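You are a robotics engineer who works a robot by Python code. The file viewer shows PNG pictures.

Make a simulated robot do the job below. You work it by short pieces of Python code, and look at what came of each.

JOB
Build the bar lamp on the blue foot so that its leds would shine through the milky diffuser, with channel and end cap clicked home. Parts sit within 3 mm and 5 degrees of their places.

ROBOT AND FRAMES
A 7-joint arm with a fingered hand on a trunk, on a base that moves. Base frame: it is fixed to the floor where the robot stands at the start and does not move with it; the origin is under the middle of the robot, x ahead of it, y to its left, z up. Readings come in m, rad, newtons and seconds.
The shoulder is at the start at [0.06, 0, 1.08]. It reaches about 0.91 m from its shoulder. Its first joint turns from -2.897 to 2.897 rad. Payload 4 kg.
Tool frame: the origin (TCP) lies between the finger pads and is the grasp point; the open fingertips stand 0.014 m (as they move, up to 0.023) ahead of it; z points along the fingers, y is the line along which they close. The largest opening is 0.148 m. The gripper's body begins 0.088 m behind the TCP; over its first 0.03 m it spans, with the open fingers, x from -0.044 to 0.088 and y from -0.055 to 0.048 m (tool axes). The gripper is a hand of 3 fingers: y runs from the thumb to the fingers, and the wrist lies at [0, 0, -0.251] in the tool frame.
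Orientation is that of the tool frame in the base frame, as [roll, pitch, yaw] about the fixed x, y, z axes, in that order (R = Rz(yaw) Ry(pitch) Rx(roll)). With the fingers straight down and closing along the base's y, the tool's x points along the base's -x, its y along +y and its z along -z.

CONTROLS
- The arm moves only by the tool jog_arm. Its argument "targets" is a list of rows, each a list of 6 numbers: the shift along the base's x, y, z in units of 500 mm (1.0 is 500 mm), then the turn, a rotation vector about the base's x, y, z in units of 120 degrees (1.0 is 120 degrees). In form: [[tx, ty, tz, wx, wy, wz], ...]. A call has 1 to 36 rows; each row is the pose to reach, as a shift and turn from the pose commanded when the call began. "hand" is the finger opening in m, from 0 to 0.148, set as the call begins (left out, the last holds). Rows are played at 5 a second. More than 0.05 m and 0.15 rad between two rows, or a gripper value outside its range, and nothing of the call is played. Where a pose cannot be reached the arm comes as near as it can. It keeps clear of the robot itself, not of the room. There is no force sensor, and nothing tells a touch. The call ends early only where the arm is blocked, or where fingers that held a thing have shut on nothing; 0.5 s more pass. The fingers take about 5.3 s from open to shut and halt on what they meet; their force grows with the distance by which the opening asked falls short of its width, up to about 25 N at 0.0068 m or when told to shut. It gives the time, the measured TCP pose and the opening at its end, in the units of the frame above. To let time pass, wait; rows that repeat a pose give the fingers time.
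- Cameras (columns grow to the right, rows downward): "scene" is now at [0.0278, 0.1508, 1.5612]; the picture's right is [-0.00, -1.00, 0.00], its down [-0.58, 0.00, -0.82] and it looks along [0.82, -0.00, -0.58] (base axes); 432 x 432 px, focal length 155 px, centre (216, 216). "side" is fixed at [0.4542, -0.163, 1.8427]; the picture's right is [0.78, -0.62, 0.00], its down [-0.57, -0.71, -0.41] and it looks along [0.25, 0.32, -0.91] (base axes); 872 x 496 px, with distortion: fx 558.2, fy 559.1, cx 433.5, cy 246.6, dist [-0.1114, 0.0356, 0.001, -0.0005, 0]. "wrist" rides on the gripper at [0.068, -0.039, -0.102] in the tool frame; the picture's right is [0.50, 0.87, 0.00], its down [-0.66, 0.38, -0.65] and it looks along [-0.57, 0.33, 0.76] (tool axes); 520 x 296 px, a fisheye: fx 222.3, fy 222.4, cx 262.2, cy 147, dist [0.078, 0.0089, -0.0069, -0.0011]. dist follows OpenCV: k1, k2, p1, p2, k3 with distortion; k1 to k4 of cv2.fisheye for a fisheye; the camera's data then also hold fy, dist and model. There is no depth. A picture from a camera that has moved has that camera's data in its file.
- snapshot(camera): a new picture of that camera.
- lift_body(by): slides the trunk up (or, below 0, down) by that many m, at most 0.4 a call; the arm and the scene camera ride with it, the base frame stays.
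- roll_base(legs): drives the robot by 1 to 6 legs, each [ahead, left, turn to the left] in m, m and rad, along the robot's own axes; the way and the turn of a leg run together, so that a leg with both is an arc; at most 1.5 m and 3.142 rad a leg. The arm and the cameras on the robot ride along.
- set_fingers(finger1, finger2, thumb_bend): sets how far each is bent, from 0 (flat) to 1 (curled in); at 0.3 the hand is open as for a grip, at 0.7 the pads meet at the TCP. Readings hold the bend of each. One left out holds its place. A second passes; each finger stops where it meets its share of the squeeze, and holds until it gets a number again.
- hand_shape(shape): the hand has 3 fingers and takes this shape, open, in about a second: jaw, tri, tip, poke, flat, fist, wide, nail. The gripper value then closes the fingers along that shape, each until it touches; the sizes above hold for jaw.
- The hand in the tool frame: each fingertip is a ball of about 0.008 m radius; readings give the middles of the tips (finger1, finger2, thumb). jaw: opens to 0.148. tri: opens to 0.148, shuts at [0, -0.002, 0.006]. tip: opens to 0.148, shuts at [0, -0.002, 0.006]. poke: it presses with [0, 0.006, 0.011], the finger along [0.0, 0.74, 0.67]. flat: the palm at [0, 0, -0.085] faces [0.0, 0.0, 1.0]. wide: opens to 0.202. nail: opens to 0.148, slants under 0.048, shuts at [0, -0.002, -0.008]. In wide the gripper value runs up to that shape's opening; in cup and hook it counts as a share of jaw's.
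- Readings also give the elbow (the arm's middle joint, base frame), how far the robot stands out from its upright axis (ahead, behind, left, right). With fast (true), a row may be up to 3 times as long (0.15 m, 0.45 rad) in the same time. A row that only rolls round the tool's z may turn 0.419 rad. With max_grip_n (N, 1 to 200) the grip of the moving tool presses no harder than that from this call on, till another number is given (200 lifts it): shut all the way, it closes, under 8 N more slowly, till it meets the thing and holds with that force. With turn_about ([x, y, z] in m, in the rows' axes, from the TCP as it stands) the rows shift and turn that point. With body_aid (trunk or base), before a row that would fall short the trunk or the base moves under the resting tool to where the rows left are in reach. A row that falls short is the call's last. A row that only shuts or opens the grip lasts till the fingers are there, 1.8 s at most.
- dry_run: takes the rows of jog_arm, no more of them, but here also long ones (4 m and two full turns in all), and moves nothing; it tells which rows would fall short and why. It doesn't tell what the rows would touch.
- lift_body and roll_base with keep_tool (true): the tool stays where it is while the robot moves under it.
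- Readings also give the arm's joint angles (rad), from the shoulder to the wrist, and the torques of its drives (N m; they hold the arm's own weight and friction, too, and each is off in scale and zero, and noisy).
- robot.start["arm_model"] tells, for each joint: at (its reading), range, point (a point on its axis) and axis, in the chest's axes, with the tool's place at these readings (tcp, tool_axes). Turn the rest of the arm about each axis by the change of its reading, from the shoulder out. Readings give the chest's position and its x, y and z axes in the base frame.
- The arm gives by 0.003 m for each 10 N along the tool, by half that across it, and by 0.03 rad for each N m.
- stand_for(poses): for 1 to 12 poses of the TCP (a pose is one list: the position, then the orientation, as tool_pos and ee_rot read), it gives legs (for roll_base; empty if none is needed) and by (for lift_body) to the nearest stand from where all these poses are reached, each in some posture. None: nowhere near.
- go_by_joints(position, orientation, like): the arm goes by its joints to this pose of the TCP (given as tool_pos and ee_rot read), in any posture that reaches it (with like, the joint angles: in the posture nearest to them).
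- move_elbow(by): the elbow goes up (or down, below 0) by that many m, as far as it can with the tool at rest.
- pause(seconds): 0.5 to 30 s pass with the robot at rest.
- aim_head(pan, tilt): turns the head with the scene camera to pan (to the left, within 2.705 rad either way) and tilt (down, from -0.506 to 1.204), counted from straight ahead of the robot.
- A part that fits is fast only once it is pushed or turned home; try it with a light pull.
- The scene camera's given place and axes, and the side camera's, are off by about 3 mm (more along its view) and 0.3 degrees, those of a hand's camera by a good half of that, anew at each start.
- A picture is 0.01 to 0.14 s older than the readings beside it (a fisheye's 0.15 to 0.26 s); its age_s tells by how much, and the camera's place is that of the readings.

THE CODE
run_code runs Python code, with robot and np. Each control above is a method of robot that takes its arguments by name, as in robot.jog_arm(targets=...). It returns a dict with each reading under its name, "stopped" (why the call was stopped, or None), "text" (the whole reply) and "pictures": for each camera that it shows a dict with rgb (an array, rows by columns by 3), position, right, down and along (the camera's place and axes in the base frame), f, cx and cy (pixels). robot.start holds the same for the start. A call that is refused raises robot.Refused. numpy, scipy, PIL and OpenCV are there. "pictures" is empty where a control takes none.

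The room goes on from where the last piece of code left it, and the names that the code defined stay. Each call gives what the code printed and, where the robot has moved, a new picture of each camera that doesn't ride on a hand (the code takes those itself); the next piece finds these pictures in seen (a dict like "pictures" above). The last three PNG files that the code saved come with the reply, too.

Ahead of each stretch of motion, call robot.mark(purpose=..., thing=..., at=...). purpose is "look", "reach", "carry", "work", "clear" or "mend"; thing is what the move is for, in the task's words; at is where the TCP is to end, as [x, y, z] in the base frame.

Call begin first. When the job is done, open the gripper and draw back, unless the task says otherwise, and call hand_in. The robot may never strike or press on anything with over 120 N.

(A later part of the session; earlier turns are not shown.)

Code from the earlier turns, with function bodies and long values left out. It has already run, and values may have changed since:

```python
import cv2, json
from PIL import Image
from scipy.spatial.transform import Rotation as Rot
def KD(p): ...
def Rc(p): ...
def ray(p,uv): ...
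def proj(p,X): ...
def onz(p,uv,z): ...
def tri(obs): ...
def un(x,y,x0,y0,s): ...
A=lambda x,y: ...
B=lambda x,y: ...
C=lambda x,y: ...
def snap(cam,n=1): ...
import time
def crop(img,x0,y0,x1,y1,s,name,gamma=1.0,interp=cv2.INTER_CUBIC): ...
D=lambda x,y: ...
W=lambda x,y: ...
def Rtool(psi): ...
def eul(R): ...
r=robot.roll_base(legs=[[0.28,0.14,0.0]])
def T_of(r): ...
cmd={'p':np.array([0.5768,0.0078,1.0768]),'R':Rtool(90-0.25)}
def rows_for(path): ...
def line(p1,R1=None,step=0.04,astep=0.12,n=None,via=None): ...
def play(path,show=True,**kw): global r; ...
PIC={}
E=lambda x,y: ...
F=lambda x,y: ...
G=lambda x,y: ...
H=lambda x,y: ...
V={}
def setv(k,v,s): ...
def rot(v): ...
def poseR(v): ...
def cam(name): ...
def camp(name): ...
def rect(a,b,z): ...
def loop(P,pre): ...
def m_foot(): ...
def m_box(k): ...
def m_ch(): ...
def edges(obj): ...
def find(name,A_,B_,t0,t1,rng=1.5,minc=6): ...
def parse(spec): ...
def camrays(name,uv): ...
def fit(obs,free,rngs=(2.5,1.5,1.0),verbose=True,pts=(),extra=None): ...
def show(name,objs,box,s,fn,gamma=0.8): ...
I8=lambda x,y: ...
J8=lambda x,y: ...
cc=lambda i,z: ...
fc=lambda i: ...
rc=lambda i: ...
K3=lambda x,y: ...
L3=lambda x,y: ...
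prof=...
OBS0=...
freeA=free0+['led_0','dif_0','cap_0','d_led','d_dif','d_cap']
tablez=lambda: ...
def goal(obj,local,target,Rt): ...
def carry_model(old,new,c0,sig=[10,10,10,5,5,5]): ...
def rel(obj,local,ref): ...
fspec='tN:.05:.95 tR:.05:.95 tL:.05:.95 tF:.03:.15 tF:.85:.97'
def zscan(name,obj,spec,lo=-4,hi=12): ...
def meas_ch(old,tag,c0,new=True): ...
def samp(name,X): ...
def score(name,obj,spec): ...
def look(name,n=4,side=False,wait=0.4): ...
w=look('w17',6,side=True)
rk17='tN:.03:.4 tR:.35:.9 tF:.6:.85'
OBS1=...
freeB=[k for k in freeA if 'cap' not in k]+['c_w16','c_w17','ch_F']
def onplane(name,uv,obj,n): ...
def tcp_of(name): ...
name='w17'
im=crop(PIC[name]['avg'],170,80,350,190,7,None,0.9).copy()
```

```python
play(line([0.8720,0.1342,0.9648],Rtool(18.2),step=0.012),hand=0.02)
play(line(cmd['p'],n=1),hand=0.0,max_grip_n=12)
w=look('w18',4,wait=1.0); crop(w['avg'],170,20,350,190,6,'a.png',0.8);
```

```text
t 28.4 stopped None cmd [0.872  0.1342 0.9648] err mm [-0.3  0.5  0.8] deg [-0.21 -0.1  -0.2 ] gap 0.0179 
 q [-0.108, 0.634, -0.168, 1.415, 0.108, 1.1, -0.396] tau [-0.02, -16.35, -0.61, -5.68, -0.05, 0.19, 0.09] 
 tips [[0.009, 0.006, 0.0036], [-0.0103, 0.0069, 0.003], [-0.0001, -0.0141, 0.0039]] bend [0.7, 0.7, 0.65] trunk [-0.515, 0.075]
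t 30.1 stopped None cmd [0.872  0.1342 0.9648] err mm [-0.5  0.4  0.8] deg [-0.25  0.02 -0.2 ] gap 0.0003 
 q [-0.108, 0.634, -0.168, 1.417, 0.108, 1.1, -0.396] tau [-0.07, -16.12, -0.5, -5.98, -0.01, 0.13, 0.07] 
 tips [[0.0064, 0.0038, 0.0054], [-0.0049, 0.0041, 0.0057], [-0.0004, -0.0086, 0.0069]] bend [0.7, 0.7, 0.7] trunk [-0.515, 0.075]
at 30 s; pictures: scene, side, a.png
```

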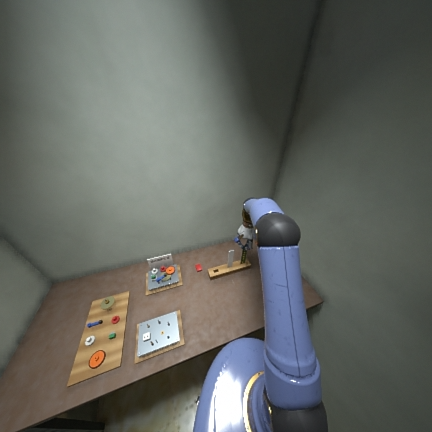

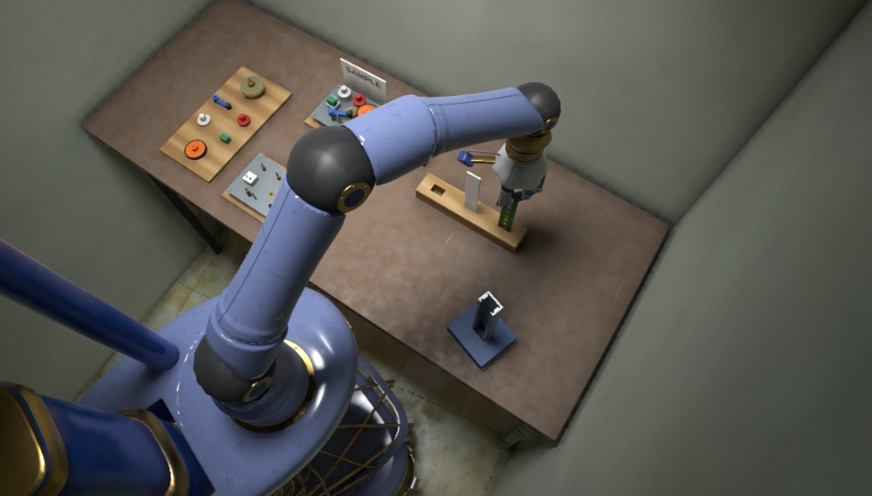

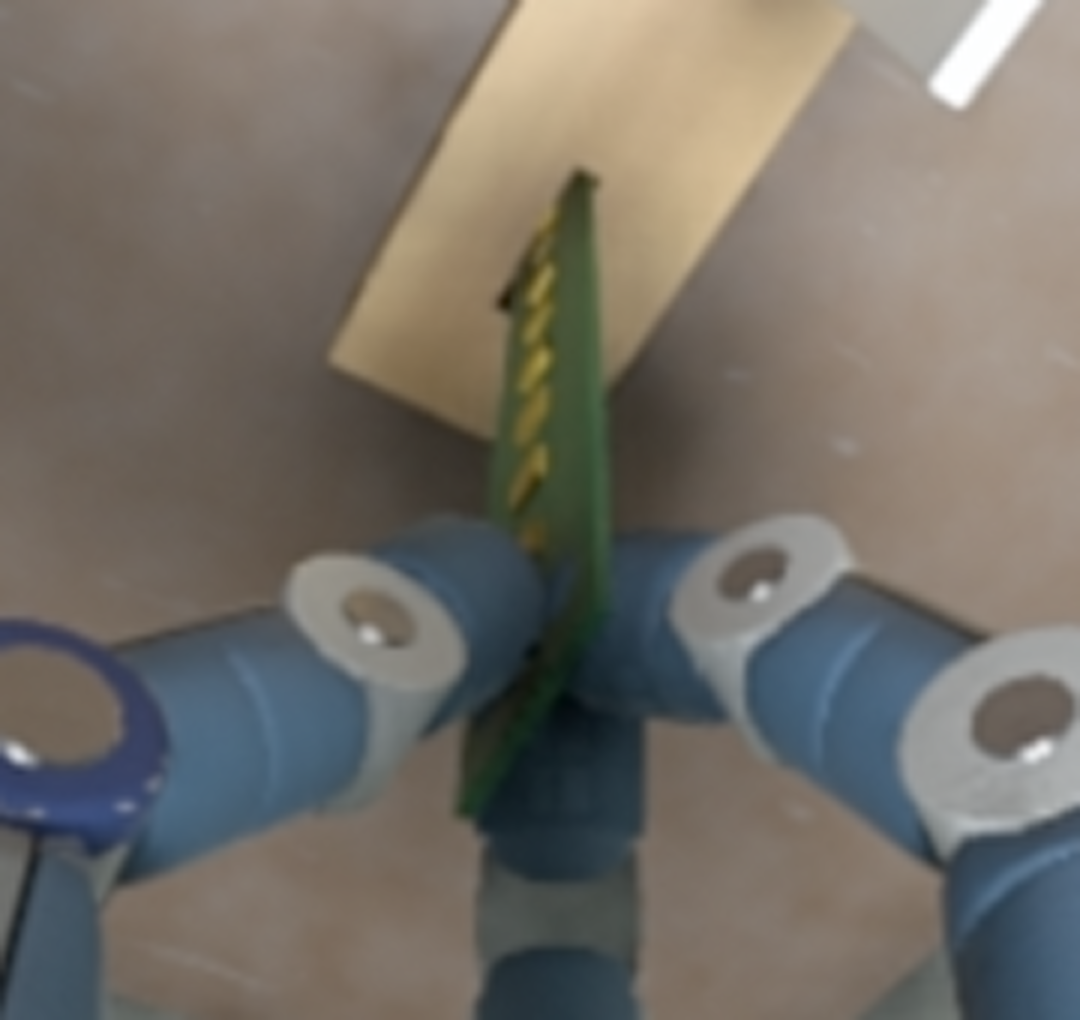

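```python
robot.mark(purpose="carry",thing="led strip",at=[0.710,0.0,1.16])
play(line(cmd['p']+[0,0,0.014],step=0.007))
w=look('w19',4); crop(w['avg'],170,20,350,190,6,'a.png',0.8);
```

```text
t 31.2 stopped None cmd [0.872  0.1342 0.9788] err mm [-1.2 -0.4 -1.5] deg [-0.21 -0.1  -0.2 ] gap 0.0003 
 q [-0.106, 0.616, -0.169, 1.403, 0.105, 1.129, -0.396] tau [-0.08, -16.08, -0.53, -5.83, -0.03, 0.21, 0.05] 
 tips [[0.0061, 0.0045, 0.0047], [-0.0054, 0.0037, 0.0059], [-0.0004, -0.0086, 0.0069]] bend [0.7, 0.7, 0.7] trunk [-0.515, 0.075]
at 31 s; pictures: scene, side, a.png
```

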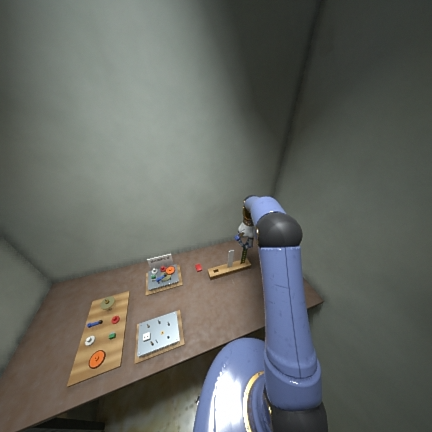

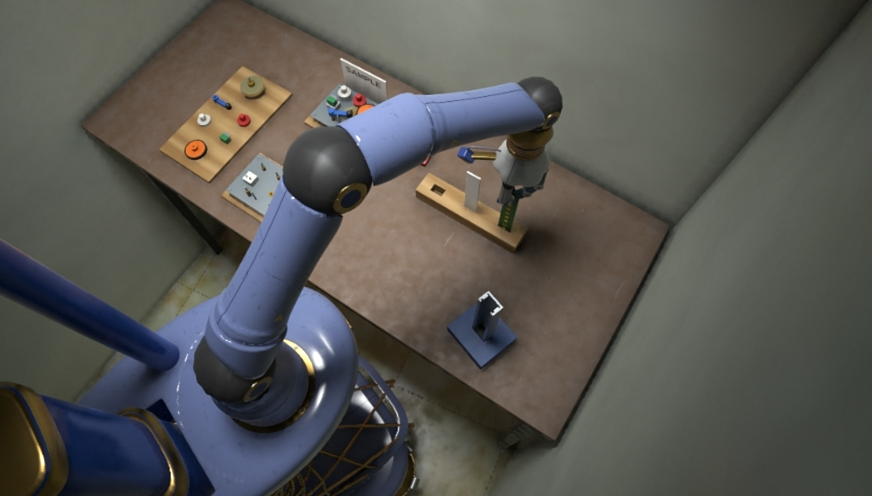

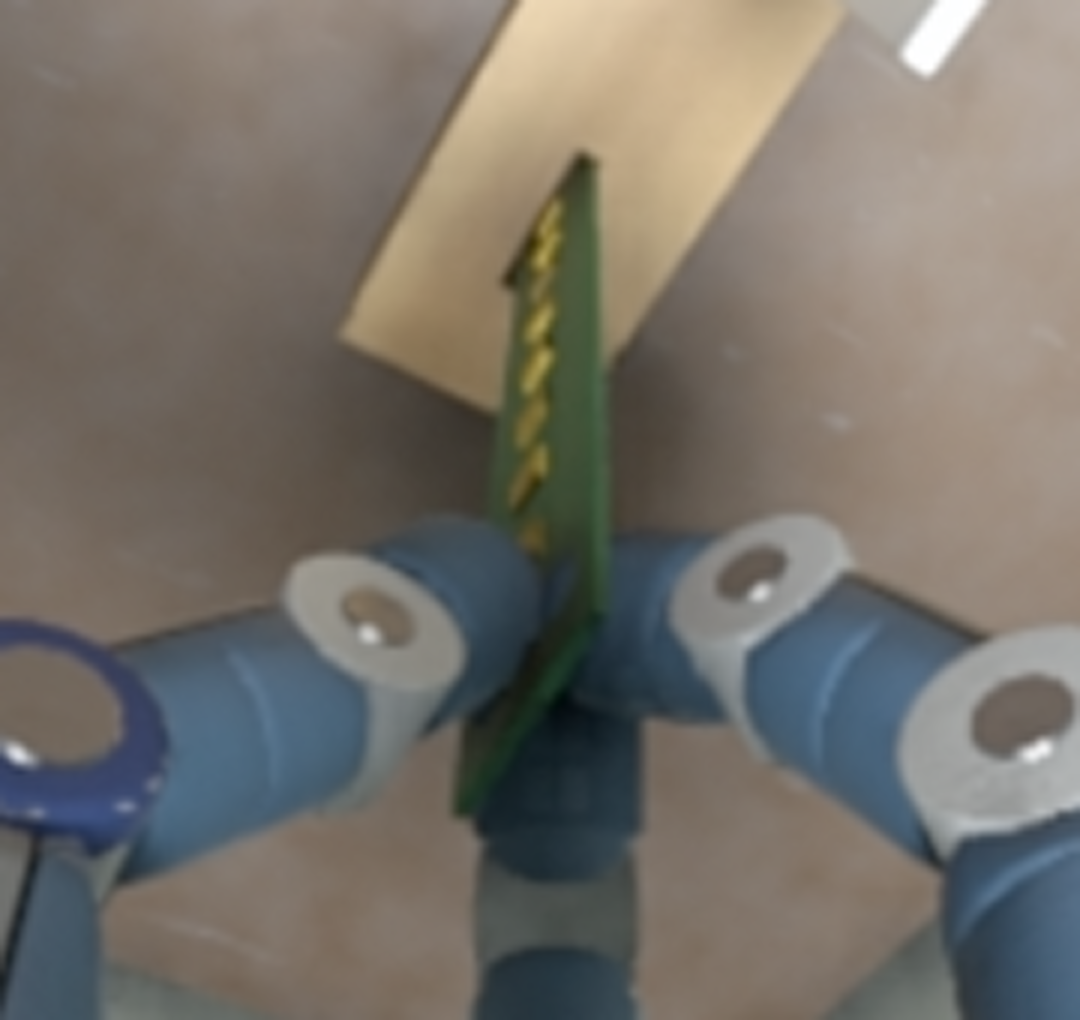

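```python
play(line([0.862,0.128,1.04],Rtool(16),via=[[0.872,0.1342,1.02],[0.872,0.1342,1.03]],step=0.016))
w=look('w20',8,side=True); crop(w['avg'],225,30,300,165,8,'a.png',0.8); crop(PIC['w20s']['avg'],480,150,550,245,11,'b.png',0.8);
```

```text
t 32.9 stopped None cmd [0.862 0.128 1.04 ] err mm [-2.  -0.2  0.8] deg [-0.25  0.26 -0.  ] gap 0.0 
 q [-0.105, 0.534, -0.182, 1.342, 0.093, 1.278, -0.363] tau [-0.09, -14.65, -0.53, -6.31, -0.02, 0.2, 0.09] 
 tips [[0.0061, 0.0045, 0.0047], [-0.0054, 0.0037, 0.0059], [-0.0005, -0.009, 0.0068]] bend [0.7, 0.7, 0.7] trunk [-0.515, 0.075]
at 33 s; pictures: scene, side, a.png, b.png
```

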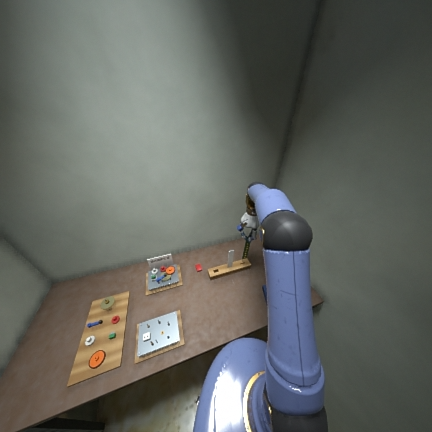

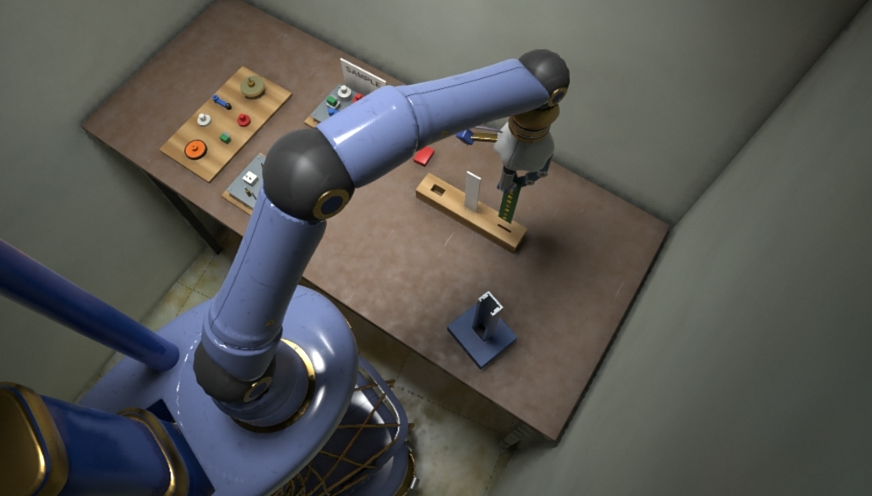

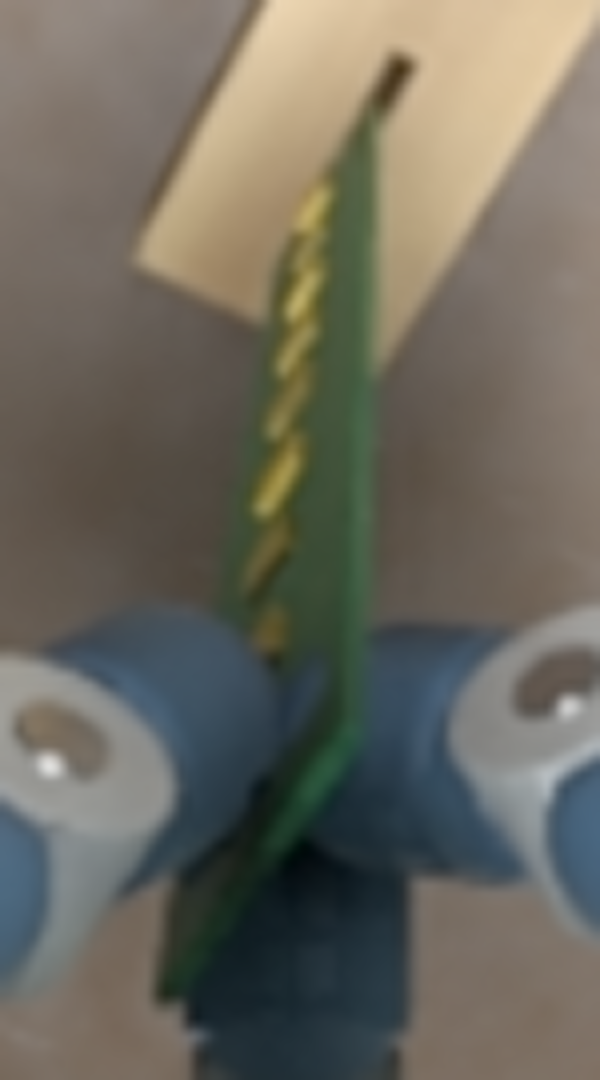

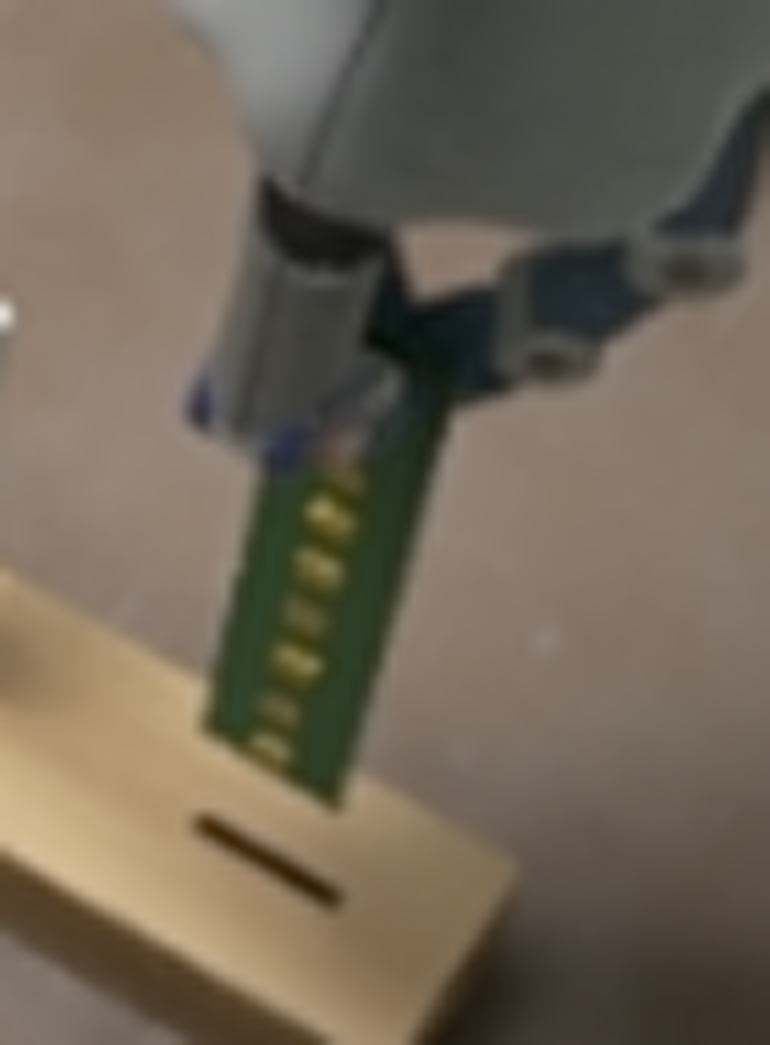

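```python
carry_model('led_0','led_20',PIC['w18']['cmd'],[5,5,1,5,5,5])
fit([('w20','rack','tN:.03:.4 tR:.45:.9 tF:.6:.9'),('w20','foot','tF tL:.5:.95')],['c_w20'],rngs=(2,1),verbose=2)
M0=lambda x,y:un(x,y,225,30,8); N0=lambda x,y:un(x,y,480,150,11)
lc=lambda d,i,z:(lambda:rect(V[d][0],V[d][1],-z*V[d][2])[i])
setv('d_led',V['d_led'],[.05,.1,5])
fit([],['led_20','d_led'],rngs=(1,),pts=[('w20','led_20',lc('d_led',0,0),M0(362,752)),('w20','led_20',lc('d_led',2,0),M0(155,1000)),('w20','led_20',lc('d_led',3,1),M0(368,105)),('w20','led_20',lc('d_led',2,1),M0(276,258)),('w20s','led_20',lc('d_led',3,1),N0(200,730)),('w20s','led_20',lc('d_led',2,1),N0(338,813))])
O20=[('w20','led_20','vNR:.35:.95 vNR:.01:.08 vFL:.2:.95 bN:.05:.35 bN:.7:.95 tF'),('w20s','led_20','vNL:.4:.95 vFR:.15:.95 bN:.05:.35 bN:.7:.95'),('w20','rack','tN:.03:.4 tR:.45:.9 tF:.6:.9'),('w20','foot','tF tL:.5:.95')]
fit(O20,['led_20','d_led','c_w20'],rngs=(1.5,1),verbose=2)
show('w20',[('led_20',''),('rack','tN tR tF')],(225,30,300,165),8,'a.png'); show('w20s',[('led_20',''),('rack','tN tR tF')],(480,150,550,245),11,'b.png')
```

```text
c_w20 [ 0.93 -0.66  1.18  0.03  0.21 -0.07] +- [0.6  0.58 0.54 0.11 0.1  0.07]

  w20 rack: tN -0.04/0.06  tR -0.01/0.10  tF -0.05/0.09  
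  w20 foot: tF -0.00/0.06  tL -0.02/0.04  
led_20 [ 859.18  127.05 1042.64    2.14   -1.66   16.9 ] +- [0.45 0.46 0.76 0.2  0.2  0.62]
d_led [  0.94  13.97 162.27] +- [0.05 0.09 1.38]
led_20 [ 858.22  128.13 1043.48    1.66   -1.9    16.91] +- [0.38 0.37 0.61 0.17 0.13 0.3 ]
d_led [  0.98  13.98 161.46] +- [0.05 0.08 0.94]
c_w20 [ 1.13 -0.43  1.57  0.08  0.16 -0.07] +- [0.58 0.5  0.52 0.1  0.09 0.07]

  w20 led_20: vNR +0.41/0.36  vNR -0.10/0.19  vFL +0.05/0.27  bN +0.03/0.18  bN -0.27/0.08  tF -0.00/0.27  
  w20s led_20: vNL -0.08/0.11  vFR -0.01/0.11  bN +0.06/0.07  bN +0.03/0.09  
  w20 rack: tN -0.00/0.06  tR -0.06/0.11  tF -0.05/0.09  
  w20 foot: tF +0.00/0.05  tL +0.00/0.04
at 33 s; pictures: a.png, b.png
```

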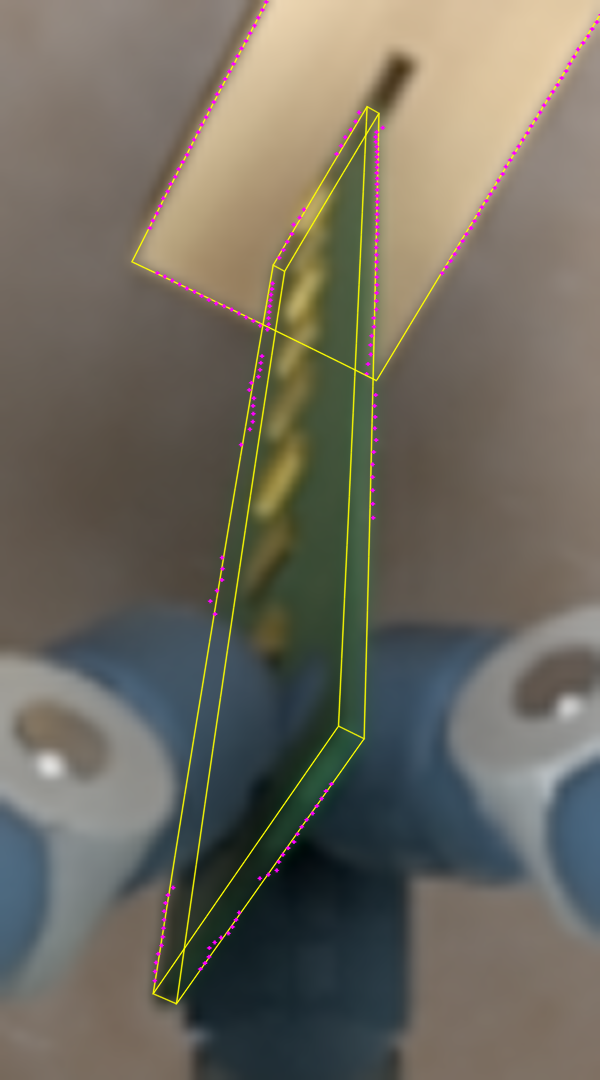

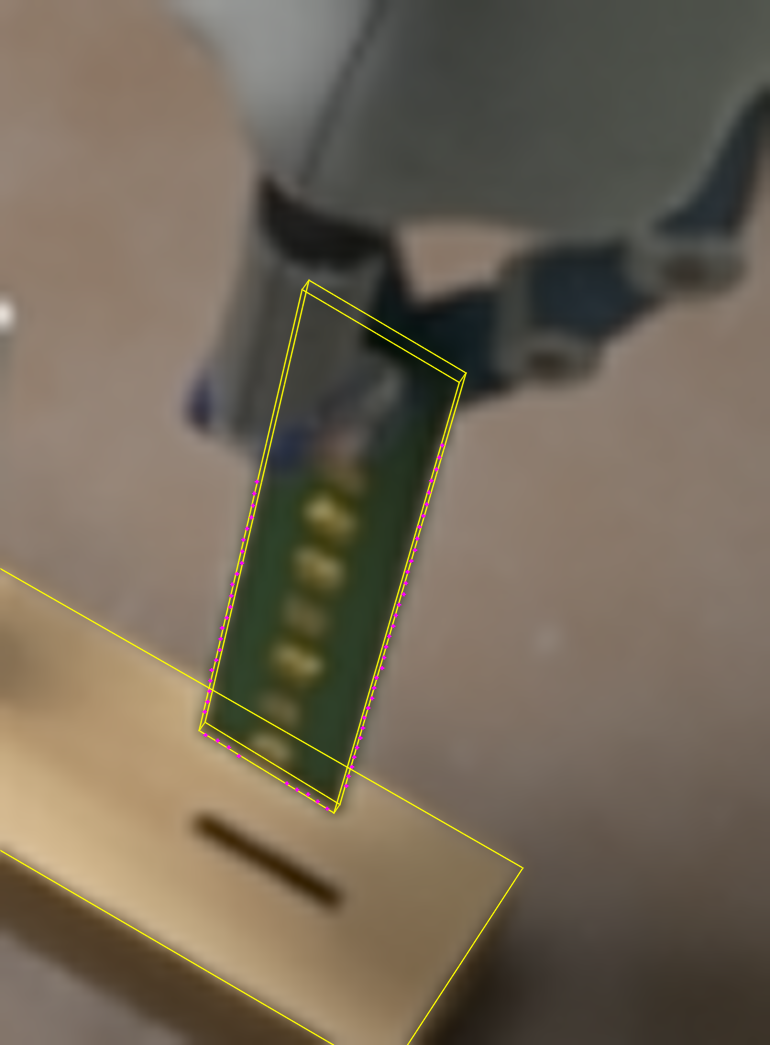

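```python
Ll=V['d_led'][2]
def chpt(n,e,z): return poseR(V['ch_F'])@np.array([n,e,z],float)+V['ch_F'][:3]
nl=(V['d_ch'][8]+V['d_ch'][9])/2; nd=(V['d_ch'][6]+V['d_ch'][7])/2
Rch=poseR([0,0,0,-0.1,0.1,0.3])
c0=dict(cmd); p,R=goal('led_20',[0,0,-Ll],chpt(nl,0,7),Rch); print(p,nl,nd)
path=line(p,R,via=[[0.84,0.115,1.19],[0.76,0.05,1.2],p+[0.005,0.005,0.025]],step=0.028)
print(robot.dry_run(targets=rows_for(path))['text']); print(np.array([q[0] for q in path]))
```

```text
[ 0.7109 -0.0005  1.1586] 6.739103495760226 -6.783313581067793
every row is in reach
fingertips at the last pose, as now bent (base frame): [[0.714, 0.005, 1.154], [0.714, -0.007, 1.153], [0.701, 0.0, 1.152]]
[[ 0.8599  0.1267  1.0528]
 [ 0.8543  0.1229  1.0779]
 [ 0.8465  0.1173  1.1021]
 [ 0.8362  0.1096  1.1247]
 [ 0.8233  0.0994  1.1449]
 [ 0.8077  0.0868  1.1615]
 [ 0.7902  0.072   1.1737]
 [ 0.7713  0.0557  1.1811]
 [ 0.7519  0.0385  1.1833]
 [ 0.733   0.021   1.18  ]
 [ 0.7161  0.0047  1.1691]
 [ 0.7109 -0.0005  1.1586]]
at 33 s; pictures: scene, side
```

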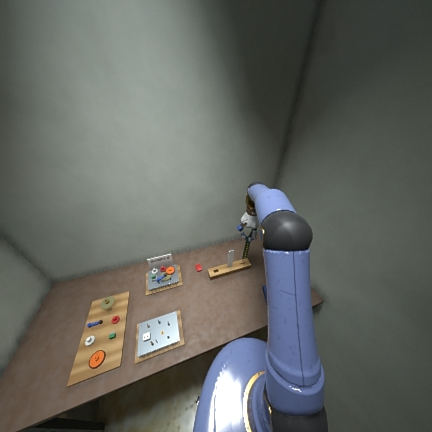

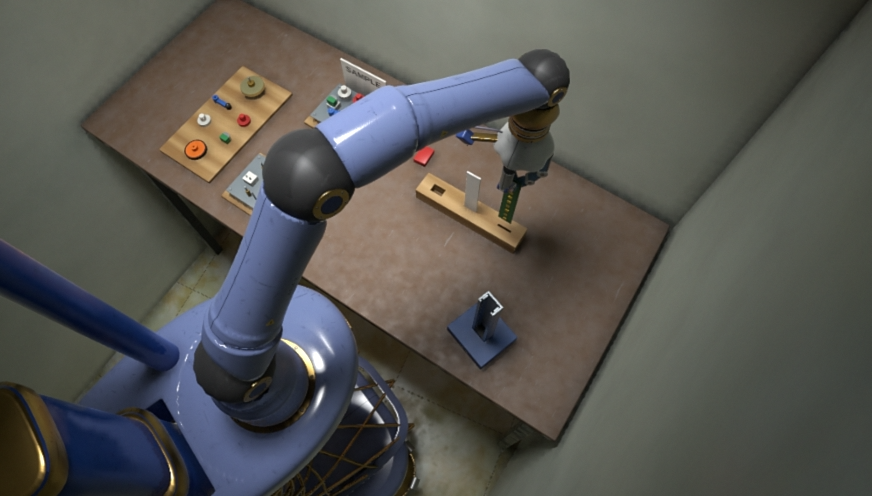

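```python
robot.mark(purpose="carry",thing="led strip",at=[float(v) for v in p])
play(path)
w=look('w21',8,side=True); carry_model('led_20','led_21',c0,[3,3,1,1,1,1])
crop(w['avg'],215,0,315,165,6,'a.png',0.8); crop(PIC['w21s']['avg'],465,265,525,335,14,'b.png',0.8); crop(w['avg'],238,28,290,76,20,'c.png',0.8);
```

```text
t 35.9 stopped None cmd [ 0.7109 -0.0005  1.1586] err mm [ 0.4 -0.9 -0.7] deg [0.37 0.22 0.25] gap 0.0 
 q [0.052, 0.136, -0.321, 1.555, 0.012, 1.492, -0.37] tau [-0.31, -9.11, -0.12, -6.44, -0.17, 0.24, 0.11] 
 tips [[0.0061, 0.0045, 0.0047], [-0.0054, 0.0037, 0.0059], [-0.0005, -0.009, 0.0068]] bend [0.7, 0.7, 0.7] trunk [-0.515, 0.075]
at 36 s; pictures: scene, side, a.png, b.png, c.png
```

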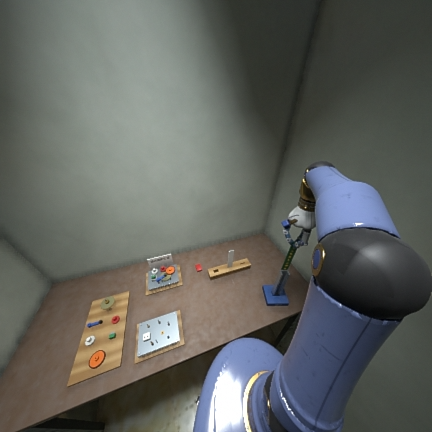

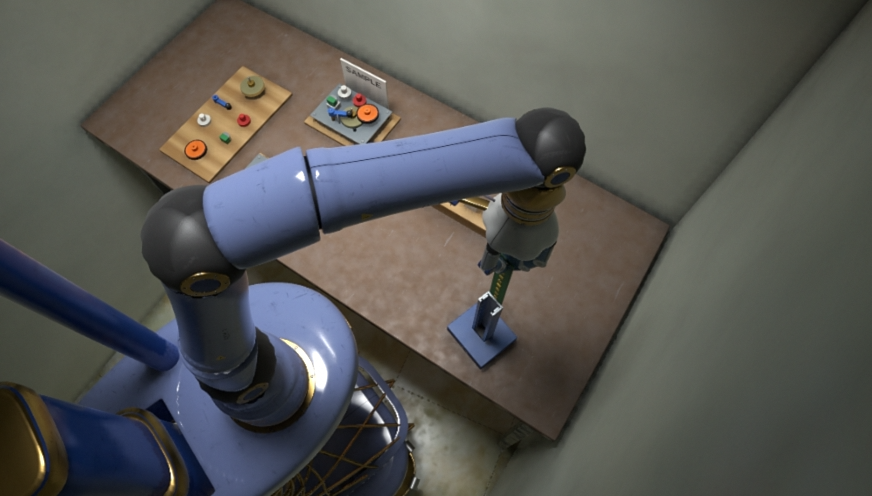

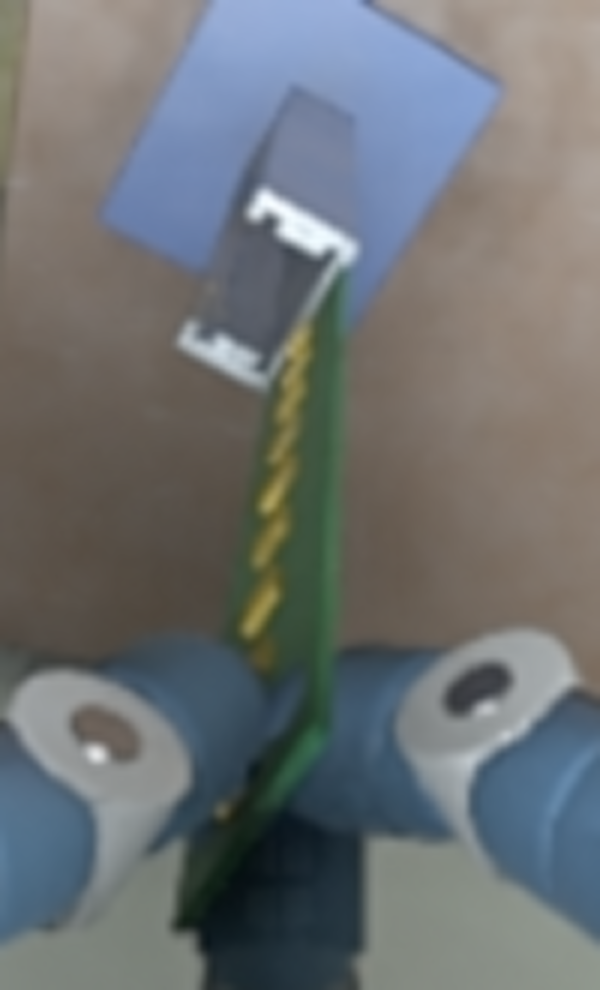

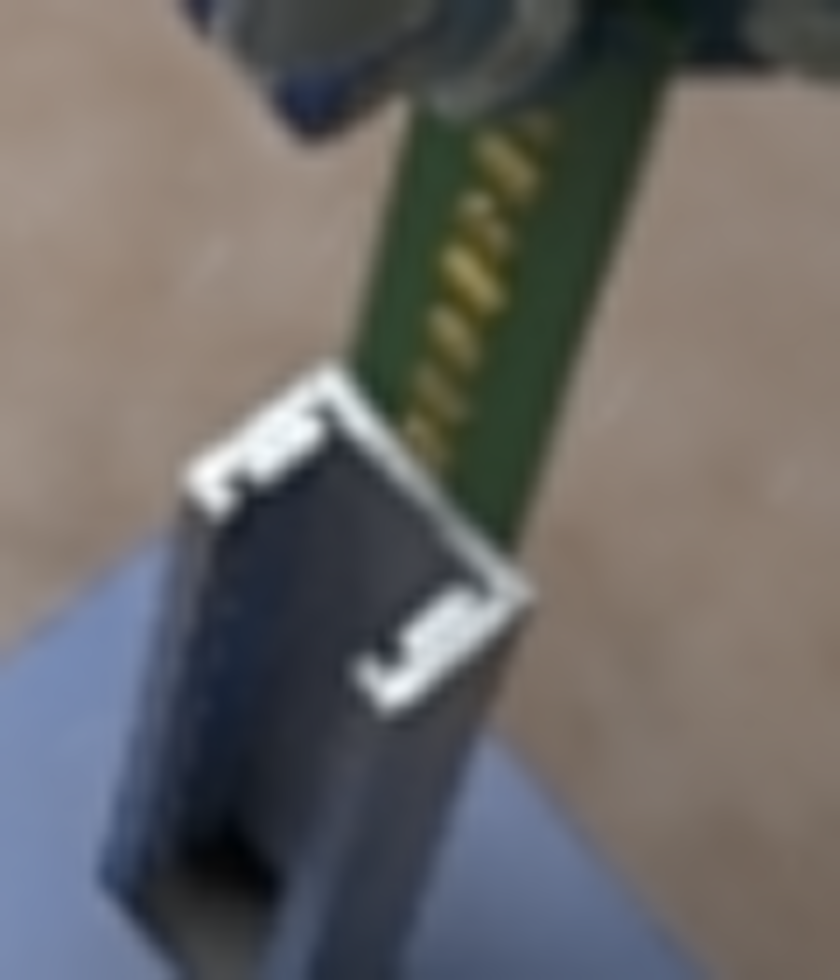

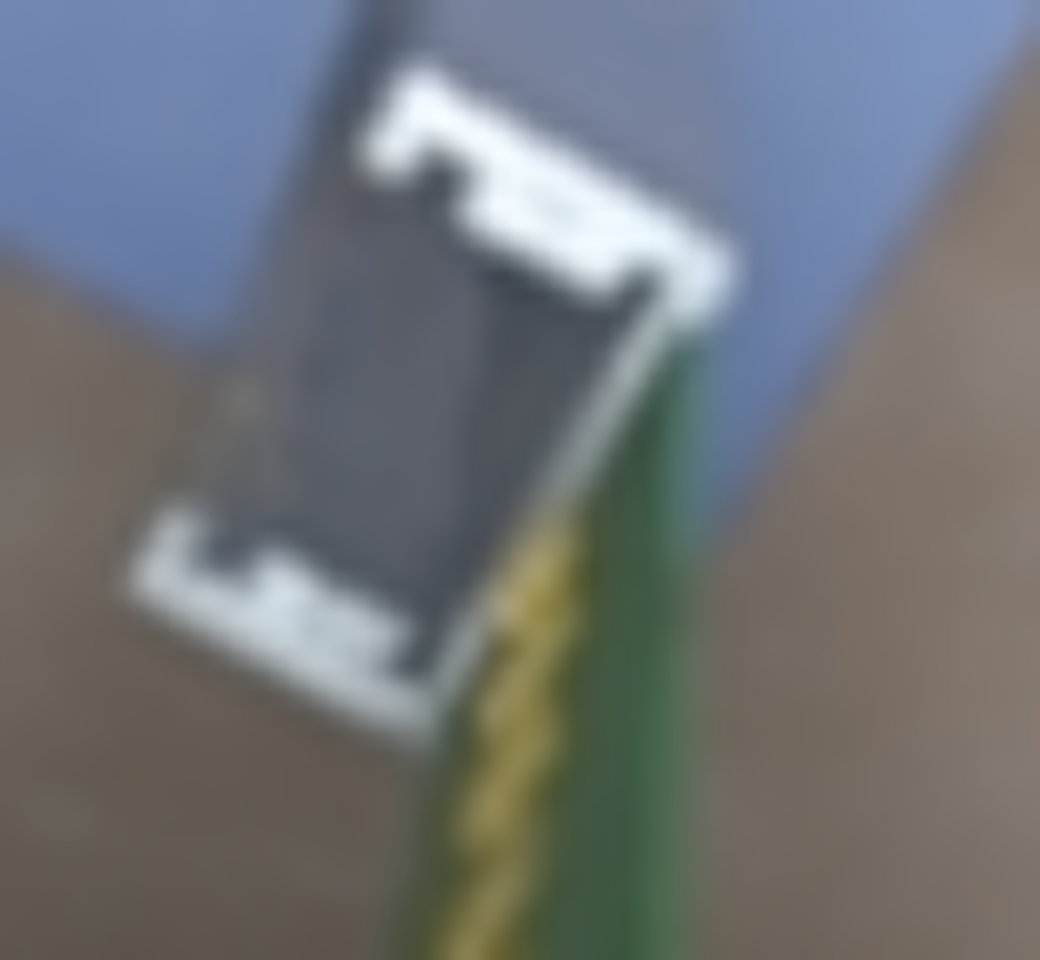

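```python
topA='tL tR:.2:.9 ribL:.25:.75 ribR:.25:.75 lipL:.35:.65 lipR:.35:.65 l1:.15:.85 tF:.02:.05'
footA='tN:.05:.65 tR:.55:.95 tF:.05:.7 tL:.5:.95'
fit([('w21','foot',footA),('w21','ch_F',topA)],['c_w21'],rngs=(2,1),verbose=2)
def inhand(old,oldpic,new,newpic,sig):
    o0,R0=cam(oldpic); o1,R1=cam(newpic); dR=R1@R0.T; v=V[old]; R=dR@poseR(v); p=dR@(v[:3]-o0)+o1
    z=R[:,2]; ax=np.cross([0,0,1],z); t=np.degrees(ax/max(np.linalg.norm(ax),1e-12)*np.arccos(np.clip(z[2],-1,1)))
    setv(new,[*p,t[0],t[1],np.degrees(Rot.from_matrix(rot(t).T@R).as_rotvec()[2])],sig)
inhand('led_20','w20','led_21','w21',[.5,.5,.5,1,1,1]); print('by hand',rel('led_21',[0,0,-Ll],'ch_F'))
show('w21',[('led_21',''),('ch_F','')],(238,28,290,76),20,'a.png')
fit([('w21','led_21','vNR:.35:.9 vNR:.01:.08 vFL:.2:.9 tF'),('w21s','led_21','vNL:.55:.9 vFR:.25:.9')],['led_21'],rngs=(1.5,1),verbose=2); print(rel('led_21',[0,0,-Ll],'ch_F'))
fit([('w21','led_21','vNR:.35:.9 vNR:.01:.08 vFL:.2:.9 tF bN:.05:.35 bN:.7:.95'),('w21s','led_21','vNL:.55:.9 vFR:.25:.9 bN')],['led_21'],rngs=(1.5,1),verbose=2); print(rel('led_21',[0,0,-Ll],'ch_F'))
show('w21s',[('led_21',''),('ch_F','')],(470,275,520,325),20,'b.png')
a=crop(PIC['w20']['avg'],240,35,280,160,8,None,.8); b=crop(PIC['w21']['avg'],240,35,280,160,8,None,.8); Image.fromarray(np.hstack([a,b,(a//2+b//2)])).save('c.png')
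```

```text
c_w21 [ 1.4   1.44 -1.04  0.16 -0.01 -0.11] +- [0.33 0.33 0.61 0.05 0.09 0.1 ]

  w21 foot: tN +0.34/0.11  tR +0.13/0.22  tF +0.12/0.10  tL +0.15/0.06  
  w21 ch_F: tL -0.24/0.06  tR -0.22/0.05  ribL +0.07/0.05  ribR -0.07/0.05  lipL -0.12/0.05  lipR +0.12/0.05  l1 +0.13/0.21  tF -0.18/0.02  
by hand (array([8.4 , 0.92, 8.41]), array([ 0.39, -0.06, -0.07]))
led_21 [ 708.95    0.97 1163.71   -0.14   -0.35    0.18] +- [0.11 0.25 0.34 0.15 0.07 0.24]

  w21 led_21: vNR +0.10/0.24  vNR -0.05/0.16  vFL -0.11/0.38  tF -0.02/0.26  
  w21s led_21: vNL -0.00/0.08  vFR +0.07/0.09  
(array([9.45, 0.06, 8.57]), array([-0.02, -0.55, -0.36]))
led_21 [ 708.96    0.92 1163.65   -0.09   -0.41    0.13] +- [0.09 0.24 0.3  0.14 0.05 0.22]

  w21 led_21: vNR -0.02/0.24  vNR -0.02/0.16  vFL -0.24/0.41  tF -0.06/0.25  bN +0.19/0.05  bN +0.30/0.11  
  w21s led_21: vNL +0.05/0.08  vFR +0.05/0.10  bN -0.32/0.05  
(array([9.63, 0.13, 8.51]), array([ 0.03, -0.61, -0.4 ]))
at 36 s; pictures: a.png, b.png, c.png
```

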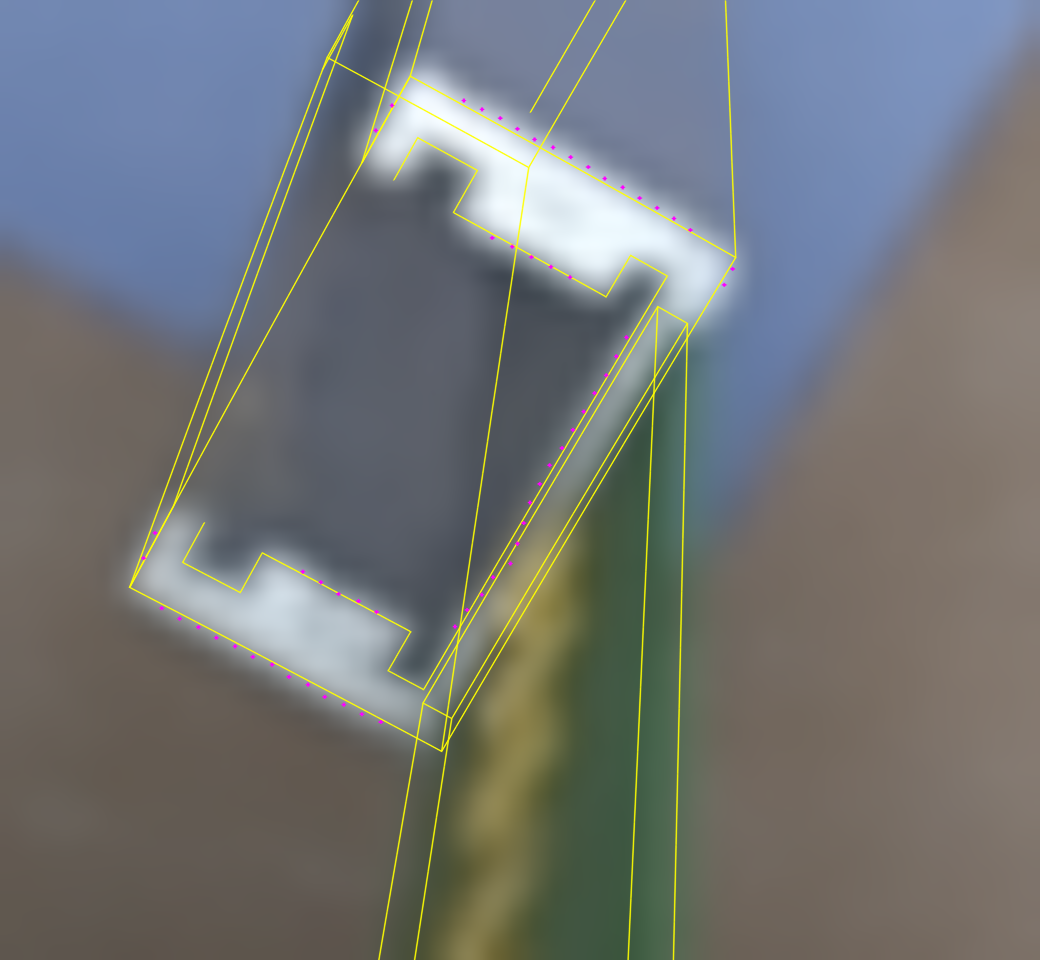

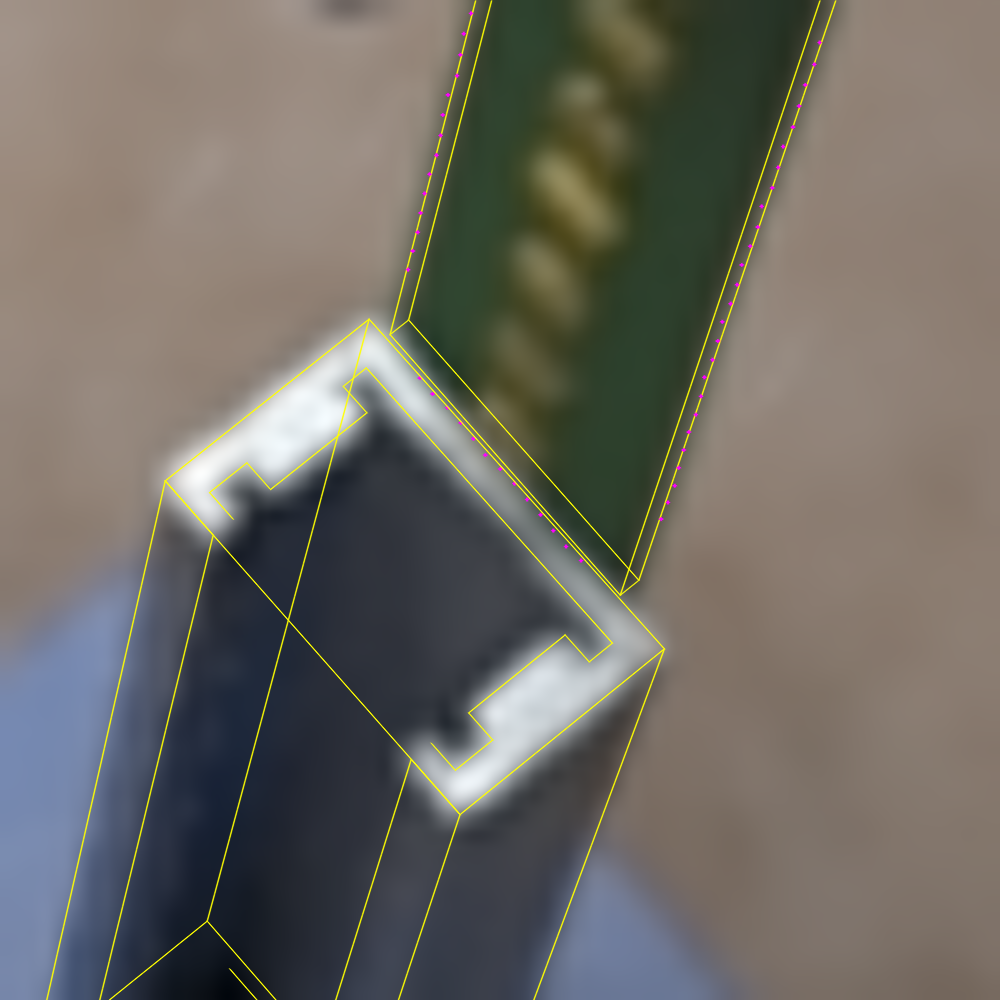

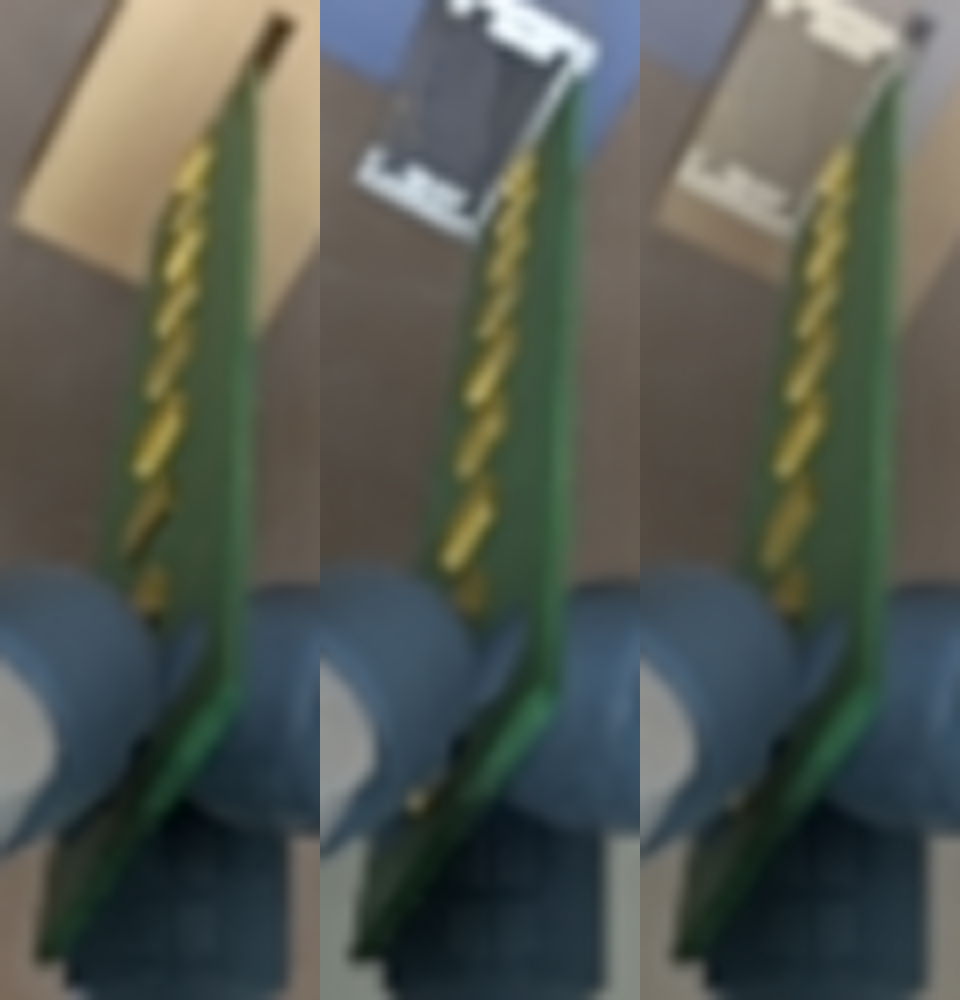

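```python
c0=dict(cmd); p,R=goal('led_21',[0,0,-Ll],chpt(nl+0.25,0,3),Rch); print(p)
play(line(p,R,n=2))
w=look('w22',8,side=True)
topB='tL tR:.2:.9 ribL:.25:.75 ribR:.25:.75 lipL:.35:.65 lipR:.35:.65 tF:.02:.1'
fit([('w22','foot',footA),('w22','ch_F',topB)],['c_w22'],rngs=(2,1),verbose=2)
inhand('led_21','w21','led_22','w22',[.5,.5,.5,1,1,1]); print('by hand',rel('led_22',[0,0,-Ll],'ch_F'))
fit([('w22','led_22','vNR:.35:.9 vNR:.01:.08 vFL:.2:.85 tF'),('w22s','led_22','vNL:.55:.9 vFR:.25:.9')],['led_22'],rngs=(1.5,1),verbose=2); print(rel('led_22',[0,0,-Ll],'ch_F'))
fit([('w22','led_22','vNR:.35:.9 vNR:.01:.08 vFL:.2:.85 tF bN:.12:.35 bN:.7:.88'),('w22s','led_22','vNL:.55:.9 vFR:.25:.9')],['led_22'],rngs=(1.5,1),verbose=2); print(rel('led_22',[0,0,-Ll],'ch_F'))
show('w22',[('led_22',''),('ch_F','')],(238,28,290,76),20,'a.png'); show('w22s',[('led_22',''),('ch_F','')],(470,275,520,325),20,'b.png'); crop(w['avg'],238,28,290,76,20,'c.png',0.8);
```

```text
[ 0.7097 -0.0006  1.153 ]
t 36.8 stopped None cmd [ 0.7097 -0.0006  1.153 ] err mm [ 0.2  1.4 -0.8] deg [0.27 0.17 0.08] gap 0.0001 
 q [0.052, 0.136, -0.321, 1.571, 0.009, 1.484, -0.37] tau [-0.06, -9.85, -0.06, -6.5, -0.14, 0.19, 0.1] 
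 tips [[0.0071, 0.0044, 0.0051], [-0.0054, 0.0037, 0.0059], [0.0, -0.0095, 0.006]] bend [0.7, 0.7, 0.7] trunk [-0.515, 0.075]
c_w22 [ 0.54  1.24 -1.52 -0.12  0.18  0.03] +- [0.36 0.33 0.61 0.06 0.09 0.11]

  w22 foot: tN +0.19/0.08  tR +0.13/0.15  tF +0.27/0.09  tL +0.14/0.07  
  w22 ch_F: tL -0.15/0.08  tR -0.14/0.05  ribL +0.14/0.05  ribR -0.15/0.08  lipL -0.04/0.00  lipR +0.21/0.07  tF -0.49/0.12  
by hand (array([ 8.05, -0.21,  3.45]), array([-0.01, -0.48, -0.37]))
led_22 [ 707.55    0.92 1159.25    0.29   -0.06    0.35] +- [0.11 0.26 0.34 0.15 0.07 0.23]

  w22 led_22: vNR +0.17/0.30  vNR -0.04/0.15  vFL -0.23/0.38  tF -0.05/0.23  
  w22s led_22: vNL +0.00/0.14  vFR +0.09/0.13  
(array([7.25, 1.24, 4.1 ]), array([ 0.41, -0.26, -0.18]))
led_22 [ 707.56    0.91 1159.22    0.3    -0.06    0.28] +- [0.1  0.25 0.32 0.15 0.05 0.22]

  w22 led_22: vNR +0.15/0.33  vNR -0.04/0.16  vFL -0.24/0.35  tF -0.04/0.22  bN -0.16/0.27  bN +0.13/0.27  
  w22s led_22: vNL +0.00/0.13  vFR +0.08/0.13  
(array([7.27, 1.24, 4.07]), array([ 0.42, -0.26, -0.26]))
at 37 s; pictures: scene, side, a.png, b.png, c.png
```

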